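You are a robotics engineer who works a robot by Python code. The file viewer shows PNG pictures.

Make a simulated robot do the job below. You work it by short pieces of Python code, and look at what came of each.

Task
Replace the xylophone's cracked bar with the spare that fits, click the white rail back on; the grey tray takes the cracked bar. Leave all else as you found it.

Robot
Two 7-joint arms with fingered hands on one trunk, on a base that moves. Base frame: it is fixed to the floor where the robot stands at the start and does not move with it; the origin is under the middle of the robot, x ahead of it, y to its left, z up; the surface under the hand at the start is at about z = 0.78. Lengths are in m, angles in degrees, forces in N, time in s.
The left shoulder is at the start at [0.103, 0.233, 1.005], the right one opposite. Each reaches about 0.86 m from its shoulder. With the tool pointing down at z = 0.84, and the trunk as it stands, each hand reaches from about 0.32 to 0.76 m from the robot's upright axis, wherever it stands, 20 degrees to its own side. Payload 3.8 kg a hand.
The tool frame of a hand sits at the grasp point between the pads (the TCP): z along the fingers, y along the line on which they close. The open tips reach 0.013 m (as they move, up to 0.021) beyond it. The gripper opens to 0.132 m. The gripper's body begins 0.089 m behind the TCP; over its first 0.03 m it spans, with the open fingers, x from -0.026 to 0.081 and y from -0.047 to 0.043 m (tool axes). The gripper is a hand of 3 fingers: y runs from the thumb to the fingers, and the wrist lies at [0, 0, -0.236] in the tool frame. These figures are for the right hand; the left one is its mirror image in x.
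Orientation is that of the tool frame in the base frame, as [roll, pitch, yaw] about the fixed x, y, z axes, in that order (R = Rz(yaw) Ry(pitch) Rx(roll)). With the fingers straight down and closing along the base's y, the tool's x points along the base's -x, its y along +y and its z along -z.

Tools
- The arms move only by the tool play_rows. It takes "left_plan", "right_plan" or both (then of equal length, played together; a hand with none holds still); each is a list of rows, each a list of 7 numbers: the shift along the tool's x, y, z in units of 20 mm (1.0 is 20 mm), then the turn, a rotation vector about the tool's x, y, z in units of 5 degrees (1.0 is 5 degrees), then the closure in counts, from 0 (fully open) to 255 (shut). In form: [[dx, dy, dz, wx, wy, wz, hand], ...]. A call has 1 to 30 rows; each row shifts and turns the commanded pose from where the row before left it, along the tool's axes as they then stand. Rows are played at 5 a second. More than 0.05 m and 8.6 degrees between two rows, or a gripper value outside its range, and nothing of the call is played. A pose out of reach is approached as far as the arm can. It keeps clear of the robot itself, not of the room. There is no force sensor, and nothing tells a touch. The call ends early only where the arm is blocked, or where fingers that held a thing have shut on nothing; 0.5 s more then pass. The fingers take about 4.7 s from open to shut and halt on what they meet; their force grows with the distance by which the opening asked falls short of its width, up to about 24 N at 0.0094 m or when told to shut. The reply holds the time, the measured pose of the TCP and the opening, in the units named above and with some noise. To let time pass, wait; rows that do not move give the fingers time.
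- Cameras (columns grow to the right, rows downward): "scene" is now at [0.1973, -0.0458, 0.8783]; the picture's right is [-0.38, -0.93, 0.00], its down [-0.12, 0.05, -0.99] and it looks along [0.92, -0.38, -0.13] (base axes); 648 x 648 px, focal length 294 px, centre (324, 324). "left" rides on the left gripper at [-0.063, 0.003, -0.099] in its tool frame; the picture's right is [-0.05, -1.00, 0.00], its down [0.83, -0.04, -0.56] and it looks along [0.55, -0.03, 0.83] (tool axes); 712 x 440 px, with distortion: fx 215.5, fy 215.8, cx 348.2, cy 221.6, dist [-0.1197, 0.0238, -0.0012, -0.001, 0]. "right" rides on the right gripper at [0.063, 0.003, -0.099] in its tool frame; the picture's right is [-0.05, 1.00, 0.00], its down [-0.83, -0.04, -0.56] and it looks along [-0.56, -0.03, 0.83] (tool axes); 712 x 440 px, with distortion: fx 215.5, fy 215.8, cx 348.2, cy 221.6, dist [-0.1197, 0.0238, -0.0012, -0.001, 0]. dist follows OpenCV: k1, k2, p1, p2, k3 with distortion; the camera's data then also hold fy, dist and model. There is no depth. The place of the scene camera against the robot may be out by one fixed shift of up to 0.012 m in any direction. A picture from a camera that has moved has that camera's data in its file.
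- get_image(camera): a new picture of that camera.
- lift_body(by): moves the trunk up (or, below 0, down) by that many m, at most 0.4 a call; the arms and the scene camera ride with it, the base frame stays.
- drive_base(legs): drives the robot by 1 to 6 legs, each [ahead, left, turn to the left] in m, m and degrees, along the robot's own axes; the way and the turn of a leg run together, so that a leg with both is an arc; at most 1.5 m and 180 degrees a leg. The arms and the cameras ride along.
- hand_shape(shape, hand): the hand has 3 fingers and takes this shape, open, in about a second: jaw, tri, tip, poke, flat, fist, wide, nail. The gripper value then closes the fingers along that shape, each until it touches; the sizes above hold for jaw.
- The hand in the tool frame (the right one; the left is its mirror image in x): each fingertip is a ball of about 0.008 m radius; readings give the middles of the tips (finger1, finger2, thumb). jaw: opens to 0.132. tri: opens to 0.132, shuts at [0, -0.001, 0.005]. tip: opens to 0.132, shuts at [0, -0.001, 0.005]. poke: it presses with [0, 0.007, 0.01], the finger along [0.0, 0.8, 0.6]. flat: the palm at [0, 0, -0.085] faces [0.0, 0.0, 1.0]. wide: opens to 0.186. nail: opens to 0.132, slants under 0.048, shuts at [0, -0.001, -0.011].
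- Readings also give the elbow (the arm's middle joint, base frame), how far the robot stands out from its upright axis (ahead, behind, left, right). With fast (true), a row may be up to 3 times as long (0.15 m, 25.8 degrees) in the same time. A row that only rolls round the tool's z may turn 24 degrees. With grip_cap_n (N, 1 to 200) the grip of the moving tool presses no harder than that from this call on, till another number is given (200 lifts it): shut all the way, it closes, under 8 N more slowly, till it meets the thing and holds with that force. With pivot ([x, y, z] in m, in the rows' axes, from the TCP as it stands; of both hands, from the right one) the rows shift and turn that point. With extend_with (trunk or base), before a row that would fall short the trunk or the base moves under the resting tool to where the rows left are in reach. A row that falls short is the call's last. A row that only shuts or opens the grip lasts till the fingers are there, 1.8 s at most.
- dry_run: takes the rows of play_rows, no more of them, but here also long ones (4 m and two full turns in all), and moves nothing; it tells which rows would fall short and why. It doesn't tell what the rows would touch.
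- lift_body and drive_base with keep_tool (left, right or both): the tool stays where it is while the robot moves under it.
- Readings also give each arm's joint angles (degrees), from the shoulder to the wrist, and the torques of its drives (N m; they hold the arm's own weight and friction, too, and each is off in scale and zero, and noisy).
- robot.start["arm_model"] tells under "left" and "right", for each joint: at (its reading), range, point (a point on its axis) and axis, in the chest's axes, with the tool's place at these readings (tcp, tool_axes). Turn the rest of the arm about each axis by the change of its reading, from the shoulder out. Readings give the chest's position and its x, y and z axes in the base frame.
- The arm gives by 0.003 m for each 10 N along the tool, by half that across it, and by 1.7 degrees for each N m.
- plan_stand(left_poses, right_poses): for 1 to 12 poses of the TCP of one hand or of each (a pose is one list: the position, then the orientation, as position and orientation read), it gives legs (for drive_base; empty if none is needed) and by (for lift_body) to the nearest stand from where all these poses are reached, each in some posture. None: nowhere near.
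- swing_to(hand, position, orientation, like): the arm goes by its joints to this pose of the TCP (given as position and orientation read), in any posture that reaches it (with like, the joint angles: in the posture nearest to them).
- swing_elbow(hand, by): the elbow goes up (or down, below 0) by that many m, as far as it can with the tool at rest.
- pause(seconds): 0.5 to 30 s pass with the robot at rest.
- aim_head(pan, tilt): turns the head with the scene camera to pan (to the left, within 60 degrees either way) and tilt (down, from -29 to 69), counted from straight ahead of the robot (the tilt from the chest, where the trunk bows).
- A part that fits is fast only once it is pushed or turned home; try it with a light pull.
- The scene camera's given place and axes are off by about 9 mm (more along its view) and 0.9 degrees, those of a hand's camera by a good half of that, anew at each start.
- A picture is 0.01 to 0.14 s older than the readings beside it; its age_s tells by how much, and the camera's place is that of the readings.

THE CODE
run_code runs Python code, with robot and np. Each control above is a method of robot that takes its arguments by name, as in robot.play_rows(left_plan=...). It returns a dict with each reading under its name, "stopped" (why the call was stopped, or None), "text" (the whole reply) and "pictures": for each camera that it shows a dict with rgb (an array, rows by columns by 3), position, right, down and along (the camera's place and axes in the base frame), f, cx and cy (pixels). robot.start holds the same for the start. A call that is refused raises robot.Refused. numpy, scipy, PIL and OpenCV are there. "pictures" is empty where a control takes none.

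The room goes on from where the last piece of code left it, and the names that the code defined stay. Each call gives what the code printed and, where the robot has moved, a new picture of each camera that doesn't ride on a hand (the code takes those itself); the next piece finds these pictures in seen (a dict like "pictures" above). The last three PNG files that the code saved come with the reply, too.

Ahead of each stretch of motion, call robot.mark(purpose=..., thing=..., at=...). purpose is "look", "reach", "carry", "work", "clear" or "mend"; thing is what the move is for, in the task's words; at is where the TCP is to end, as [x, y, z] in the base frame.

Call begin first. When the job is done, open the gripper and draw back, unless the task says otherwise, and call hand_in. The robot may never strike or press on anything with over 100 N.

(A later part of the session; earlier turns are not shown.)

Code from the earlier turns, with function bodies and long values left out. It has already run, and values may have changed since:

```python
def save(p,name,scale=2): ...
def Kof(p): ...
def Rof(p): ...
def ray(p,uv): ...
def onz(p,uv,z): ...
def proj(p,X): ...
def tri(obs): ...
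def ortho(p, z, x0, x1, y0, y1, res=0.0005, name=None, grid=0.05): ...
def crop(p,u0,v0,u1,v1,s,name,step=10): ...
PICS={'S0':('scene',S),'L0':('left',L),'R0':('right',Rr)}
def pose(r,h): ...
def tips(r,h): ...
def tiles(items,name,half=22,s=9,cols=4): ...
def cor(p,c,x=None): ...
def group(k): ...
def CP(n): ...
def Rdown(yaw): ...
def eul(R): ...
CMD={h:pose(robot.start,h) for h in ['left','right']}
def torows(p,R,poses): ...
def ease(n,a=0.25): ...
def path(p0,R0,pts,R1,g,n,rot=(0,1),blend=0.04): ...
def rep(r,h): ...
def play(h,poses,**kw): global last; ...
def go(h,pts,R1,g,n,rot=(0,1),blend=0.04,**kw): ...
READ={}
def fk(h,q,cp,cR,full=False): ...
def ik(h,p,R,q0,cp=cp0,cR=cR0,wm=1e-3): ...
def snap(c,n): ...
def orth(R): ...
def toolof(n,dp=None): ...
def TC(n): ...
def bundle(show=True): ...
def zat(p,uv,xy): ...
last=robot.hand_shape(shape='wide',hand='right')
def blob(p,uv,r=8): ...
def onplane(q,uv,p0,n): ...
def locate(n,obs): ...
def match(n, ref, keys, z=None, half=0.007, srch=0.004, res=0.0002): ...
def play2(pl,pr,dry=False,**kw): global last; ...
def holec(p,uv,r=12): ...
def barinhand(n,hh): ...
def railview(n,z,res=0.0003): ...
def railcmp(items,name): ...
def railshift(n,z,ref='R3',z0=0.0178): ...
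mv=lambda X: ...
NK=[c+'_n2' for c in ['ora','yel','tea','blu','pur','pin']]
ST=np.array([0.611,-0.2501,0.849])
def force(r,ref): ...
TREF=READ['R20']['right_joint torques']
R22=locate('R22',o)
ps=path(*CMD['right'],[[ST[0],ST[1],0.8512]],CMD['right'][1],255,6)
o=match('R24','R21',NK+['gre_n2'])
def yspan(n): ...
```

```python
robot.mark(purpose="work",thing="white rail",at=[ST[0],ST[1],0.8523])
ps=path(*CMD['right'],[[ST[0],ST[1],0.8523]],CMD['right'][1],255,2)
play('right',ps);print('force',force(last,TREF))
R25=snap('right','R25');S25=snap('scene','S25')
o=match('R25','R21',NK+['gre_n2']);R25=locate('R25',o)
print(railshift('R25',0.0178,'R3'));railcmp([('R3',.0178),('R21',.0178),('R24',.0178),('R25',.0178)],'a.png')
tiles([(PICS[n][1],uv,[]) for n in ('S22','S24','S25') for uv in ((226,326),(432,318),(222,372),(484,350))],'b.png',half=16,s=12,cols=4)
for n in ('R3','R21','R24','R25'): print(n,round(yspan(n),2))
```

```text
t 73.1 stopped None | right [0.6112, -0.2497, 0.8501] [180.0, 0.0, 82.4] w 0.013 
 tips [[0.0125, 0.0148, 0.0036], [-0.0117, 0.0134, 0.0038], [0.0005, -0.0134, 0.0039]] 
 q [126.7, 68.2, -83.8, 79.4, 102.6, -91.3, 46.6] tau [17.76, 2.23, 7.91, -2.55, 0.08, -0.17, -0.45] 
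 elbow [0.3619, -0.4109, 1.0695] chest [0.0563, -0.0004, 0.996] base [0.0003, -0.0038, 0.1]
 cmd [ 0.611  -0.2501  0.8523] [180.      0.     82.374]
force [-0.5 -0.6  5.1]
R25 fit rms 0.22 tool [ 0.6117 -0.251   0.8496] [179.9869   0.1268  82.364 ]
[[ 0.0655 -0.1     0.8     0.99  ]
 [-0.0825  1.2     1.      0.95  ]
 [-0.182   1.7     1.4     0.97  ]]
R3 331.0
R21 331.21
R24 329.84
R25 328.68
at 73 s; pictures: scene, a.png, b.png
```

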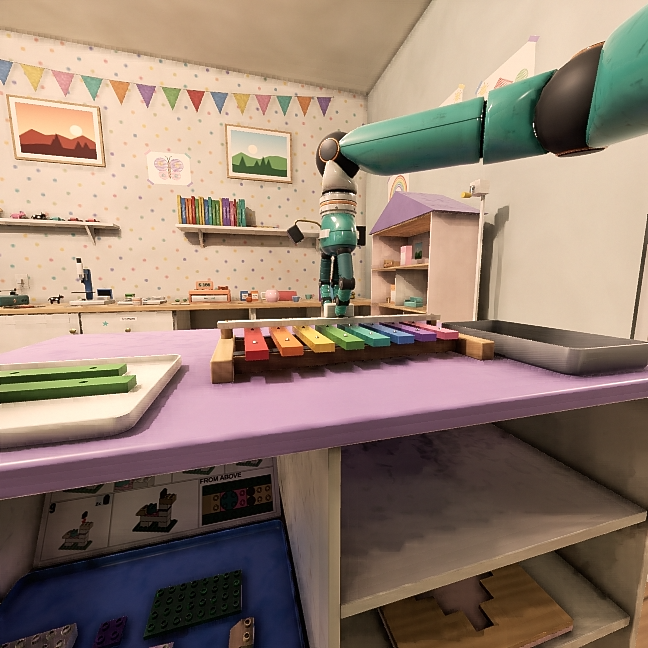

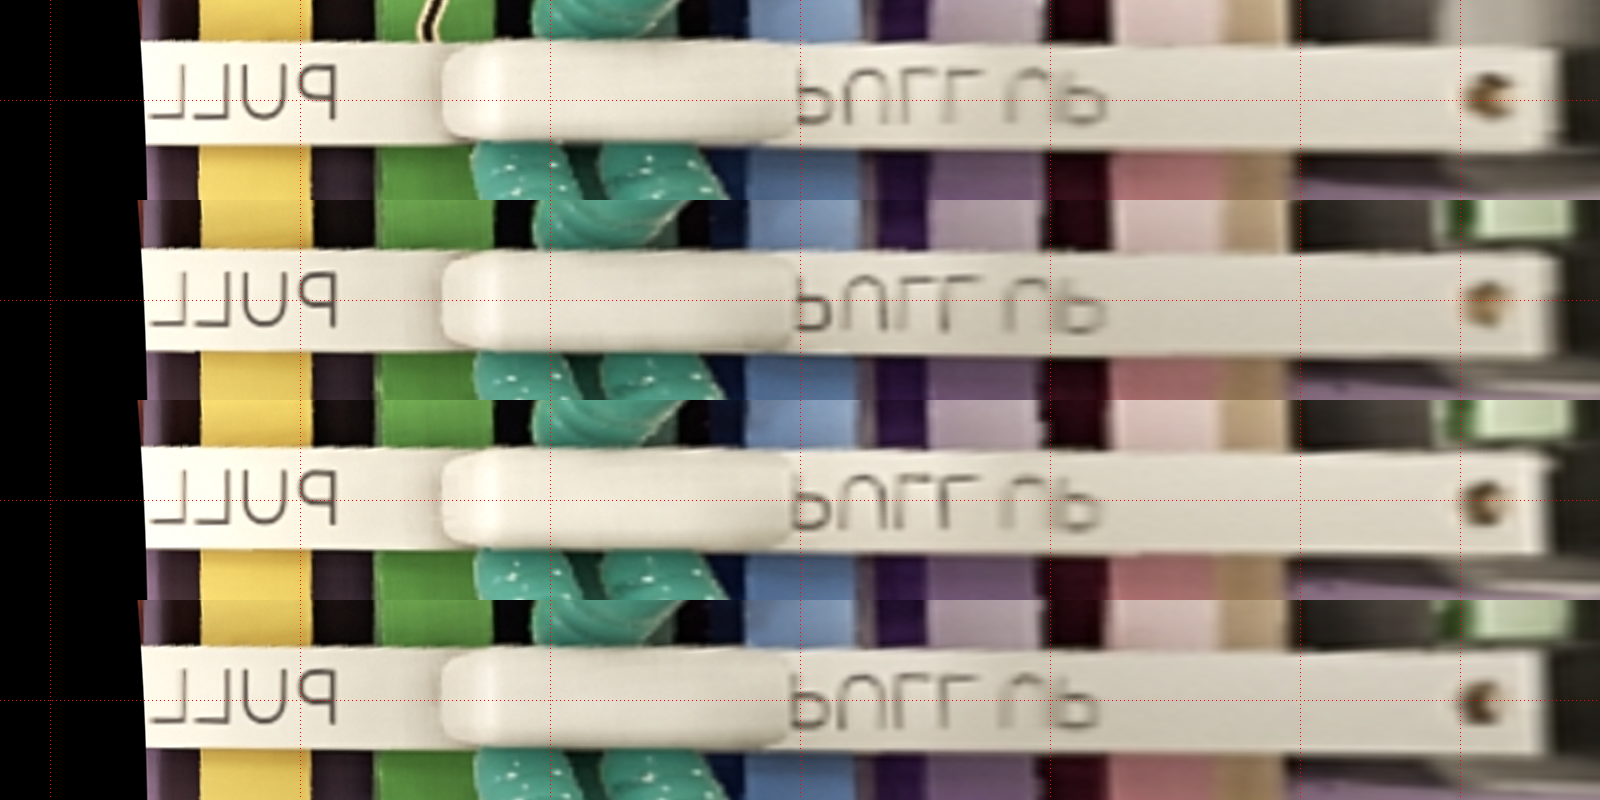

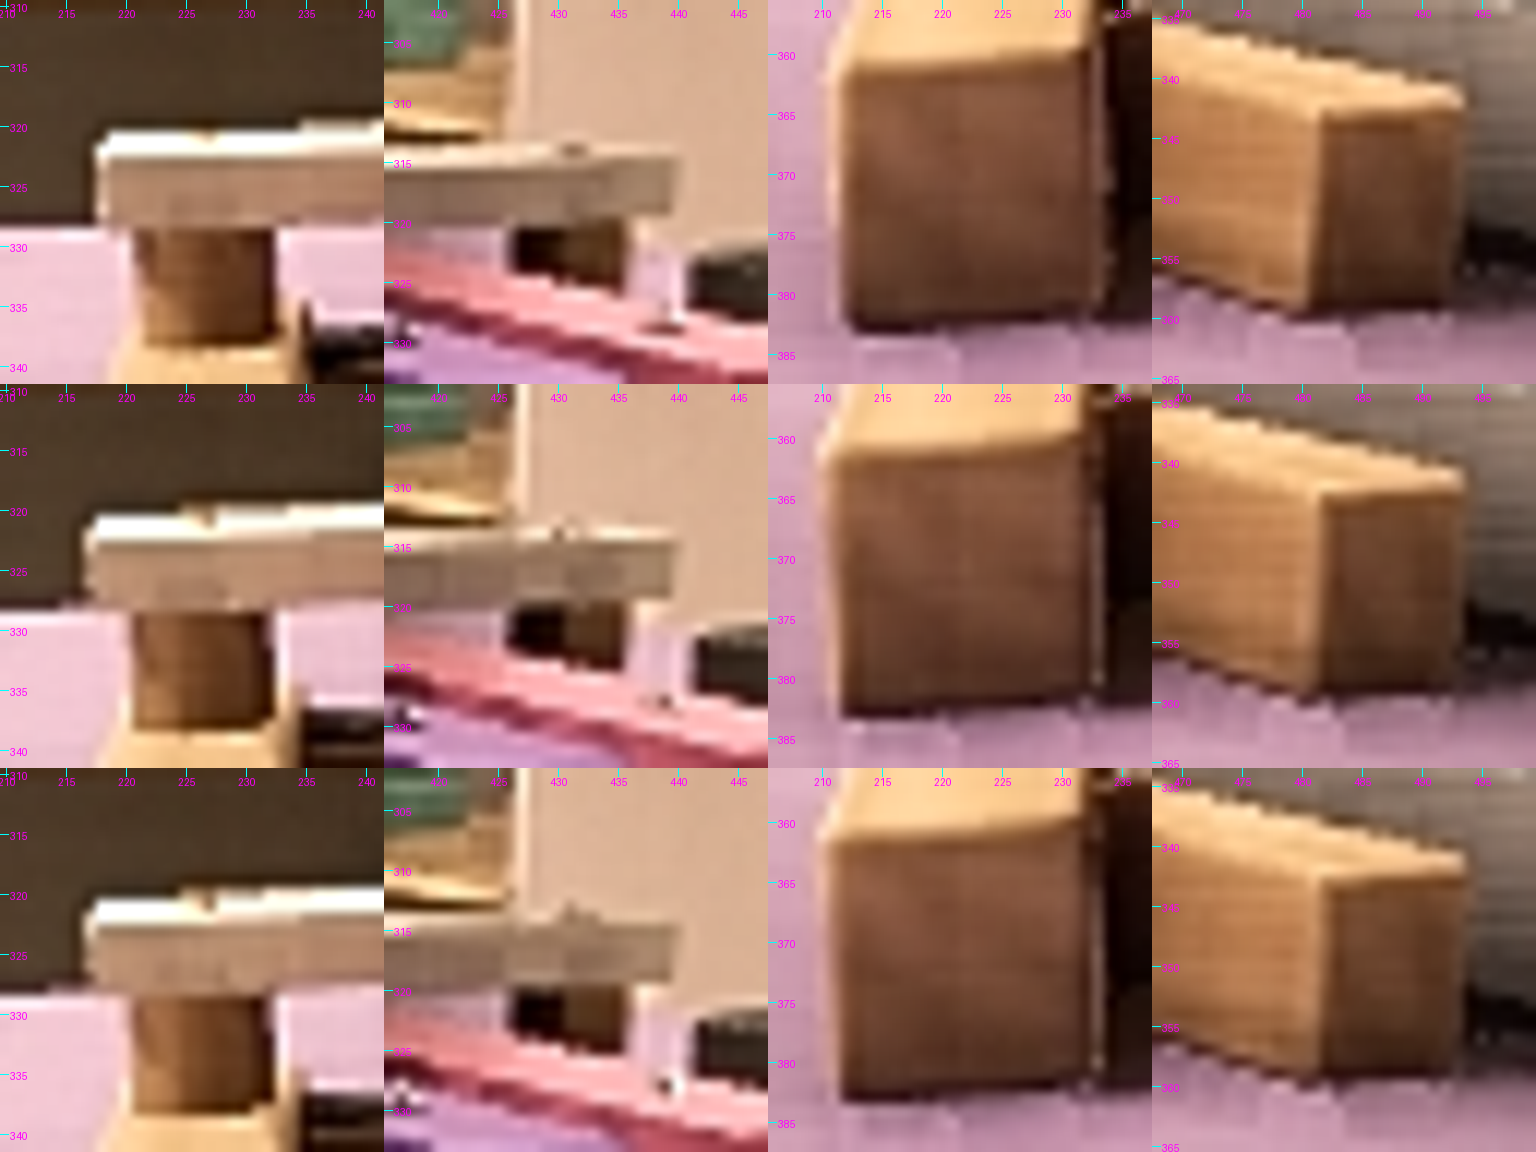

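```python
END=np.array([0.53,-0.27,0.96])
robot.mark(purpose="clear",thing="white rail",at=END.tolist())
Rk=CMD['right'][1];N=np.array([ST[0],ST[1],0.8488])
play('right',[(N+[0,0,0.001],Rk,255),(N,Rk,255),(N,Rk,200)])
go('right',[[N[0],N[1],0.92],END],None,0,16,blend=0.04)
R26=snap('right','R26');S26=snap('scene','S26');L26=snap('left','L26')
save(R26,'a.png');crop(S26,200,280,500,390,5,'b.png');save(L26,'c.png',1.5)
o=match('R26','R6',NK+['gre_n2']);R26=locate('R26',o)
```

```text
t 74.6 stopped None | right [0.6121, -0.249, 0.8482] [180.0, 0.0, 82.4] w 0.0388 
 tips [[0.0116, 0.0271, 0.0043], [-0.0122, 0.0271, 0.0047], [0.0006, -0.0288, 0.0043]] 
 q [126.4, 68.2, -83.7, 79.4, 102.5, -91.1, 46.6] tau [14.92, 1.7, 6.36, -1.99, 0.1, -0.01, -0.32] 
 elbow [0.3618, -0.4103, 1.0738] chest [0.056, -0.0003, 0.996] base [0.0003, -0.0038, 0.1]
 cmd [ 0.611  -0.2501  0.8488] [180.      0.     82.374]
t 78.1 stopped None | right [0.5303, -0.2715, 0.9611] [179.9, -0.1, 82.4] w 0.1857 
 tips [[0.0117, 0.1009, -0.0116], [-0.012, 0.1024, -0.013], [-0.0002, -0.1025, -0.0157]] 
 q [136.5, 80.2, -78.5, 93.4, 109.8, -103.8, 53.3] tau [12.3, -0.27, 6.61, -2.63, 0.16, -0.07, -0.33] 
 elbow [0.3114, -0.4553, 1.1163] chest [0.0559, -0.0003, 0.9964] base [0.0003, -0.0038, 0.1]
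 cmd [ 0.53 -0.27  0.96] [180.      0.     82.374]
R26 fit rms 0.24 tool [ 0.5295 -0.2718  0.9614] [179.7924   0.0445  82.4261]
at 78 s; pictures: scene, a.png, b.png, c.png
```

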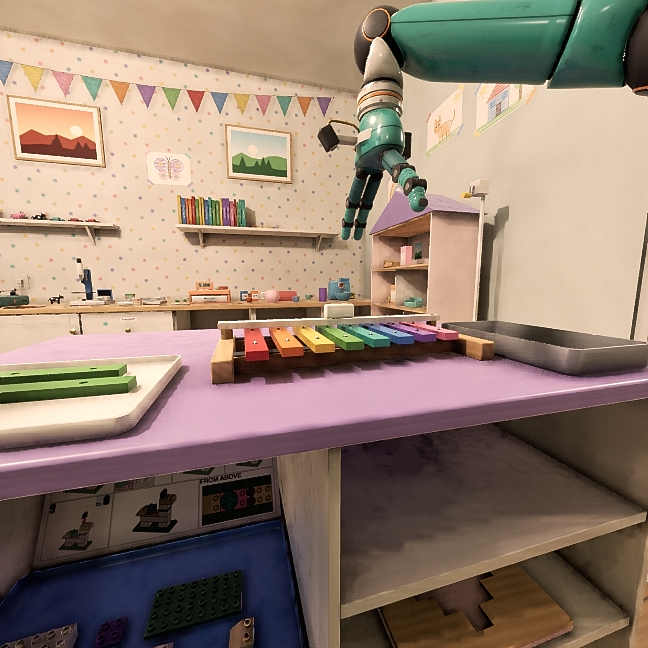

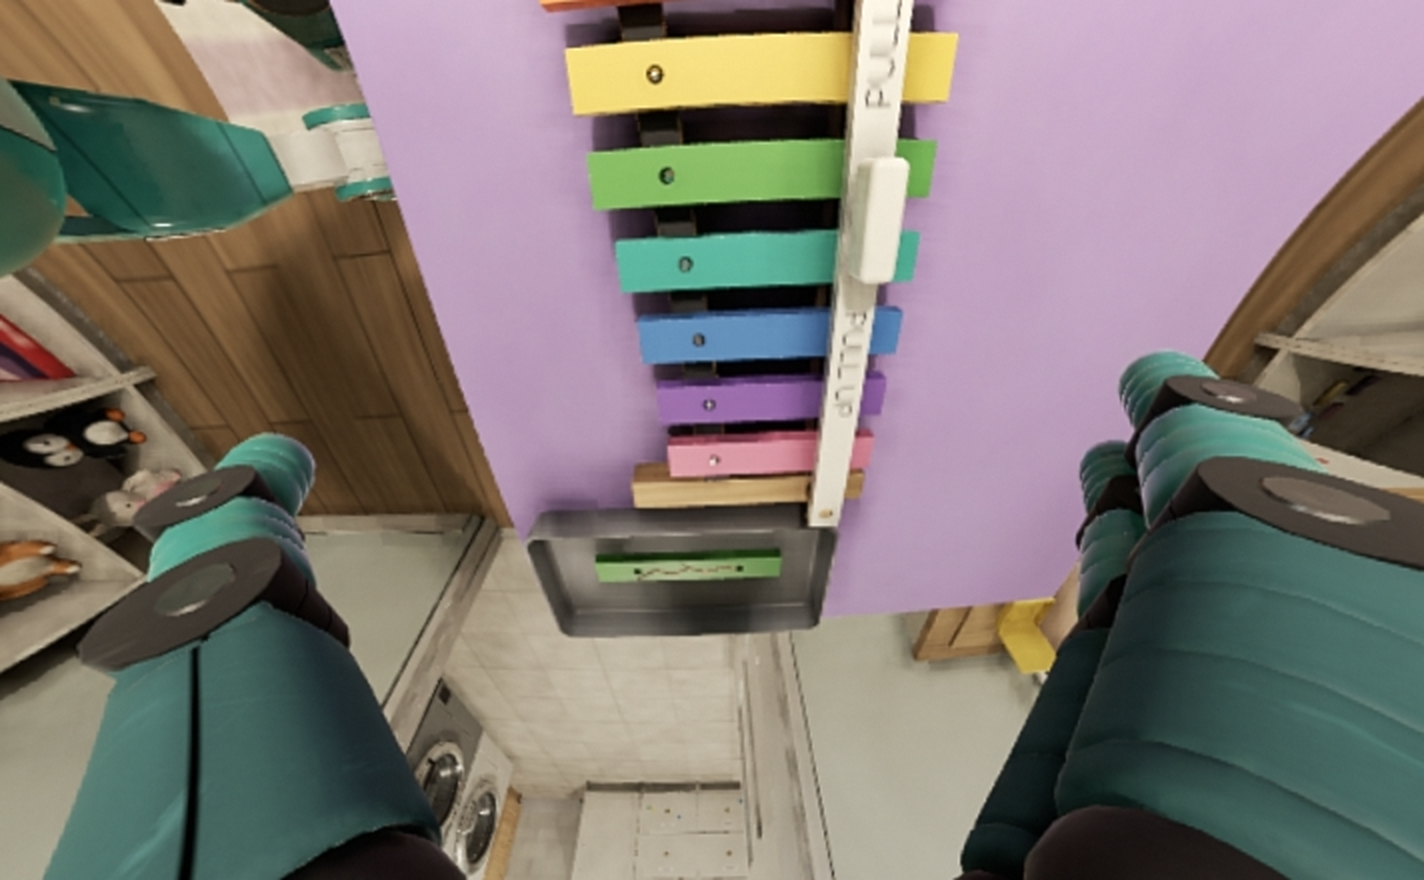

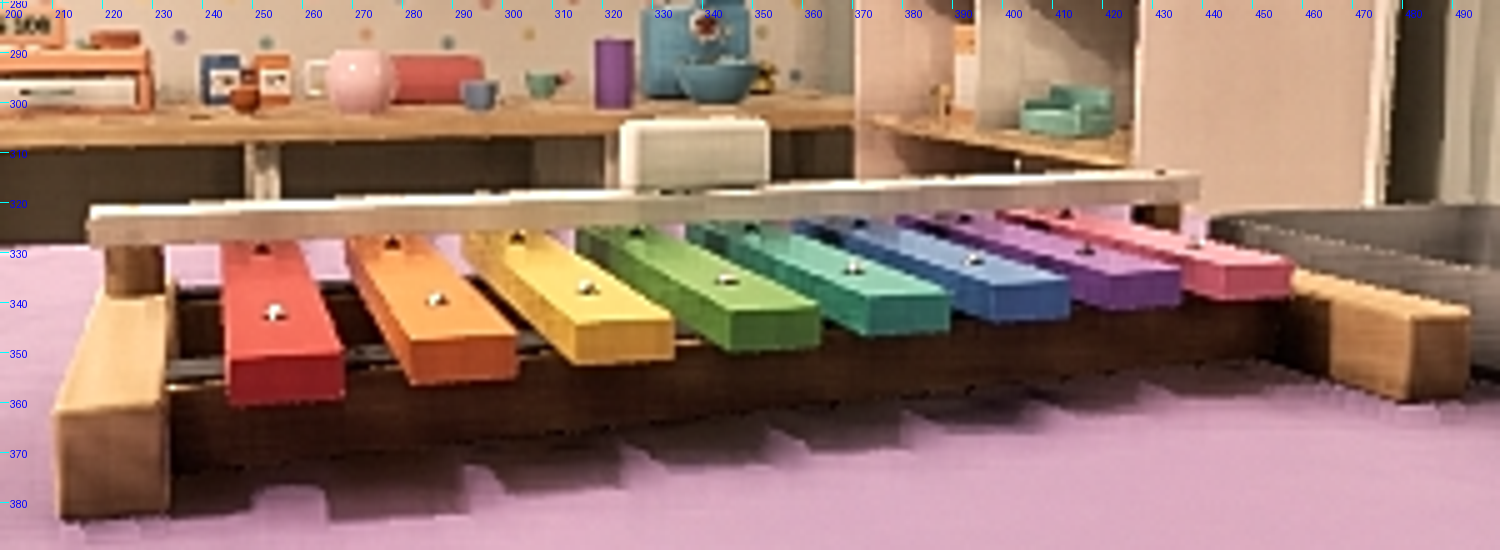

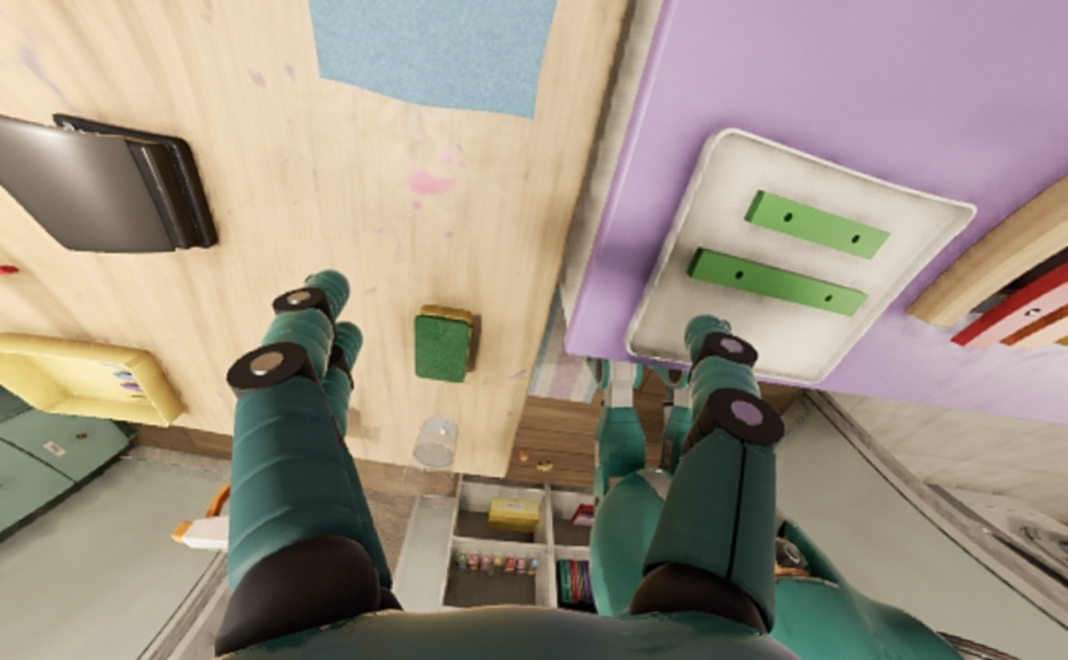

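Request:
hand_in()

```text
Handed in.
```

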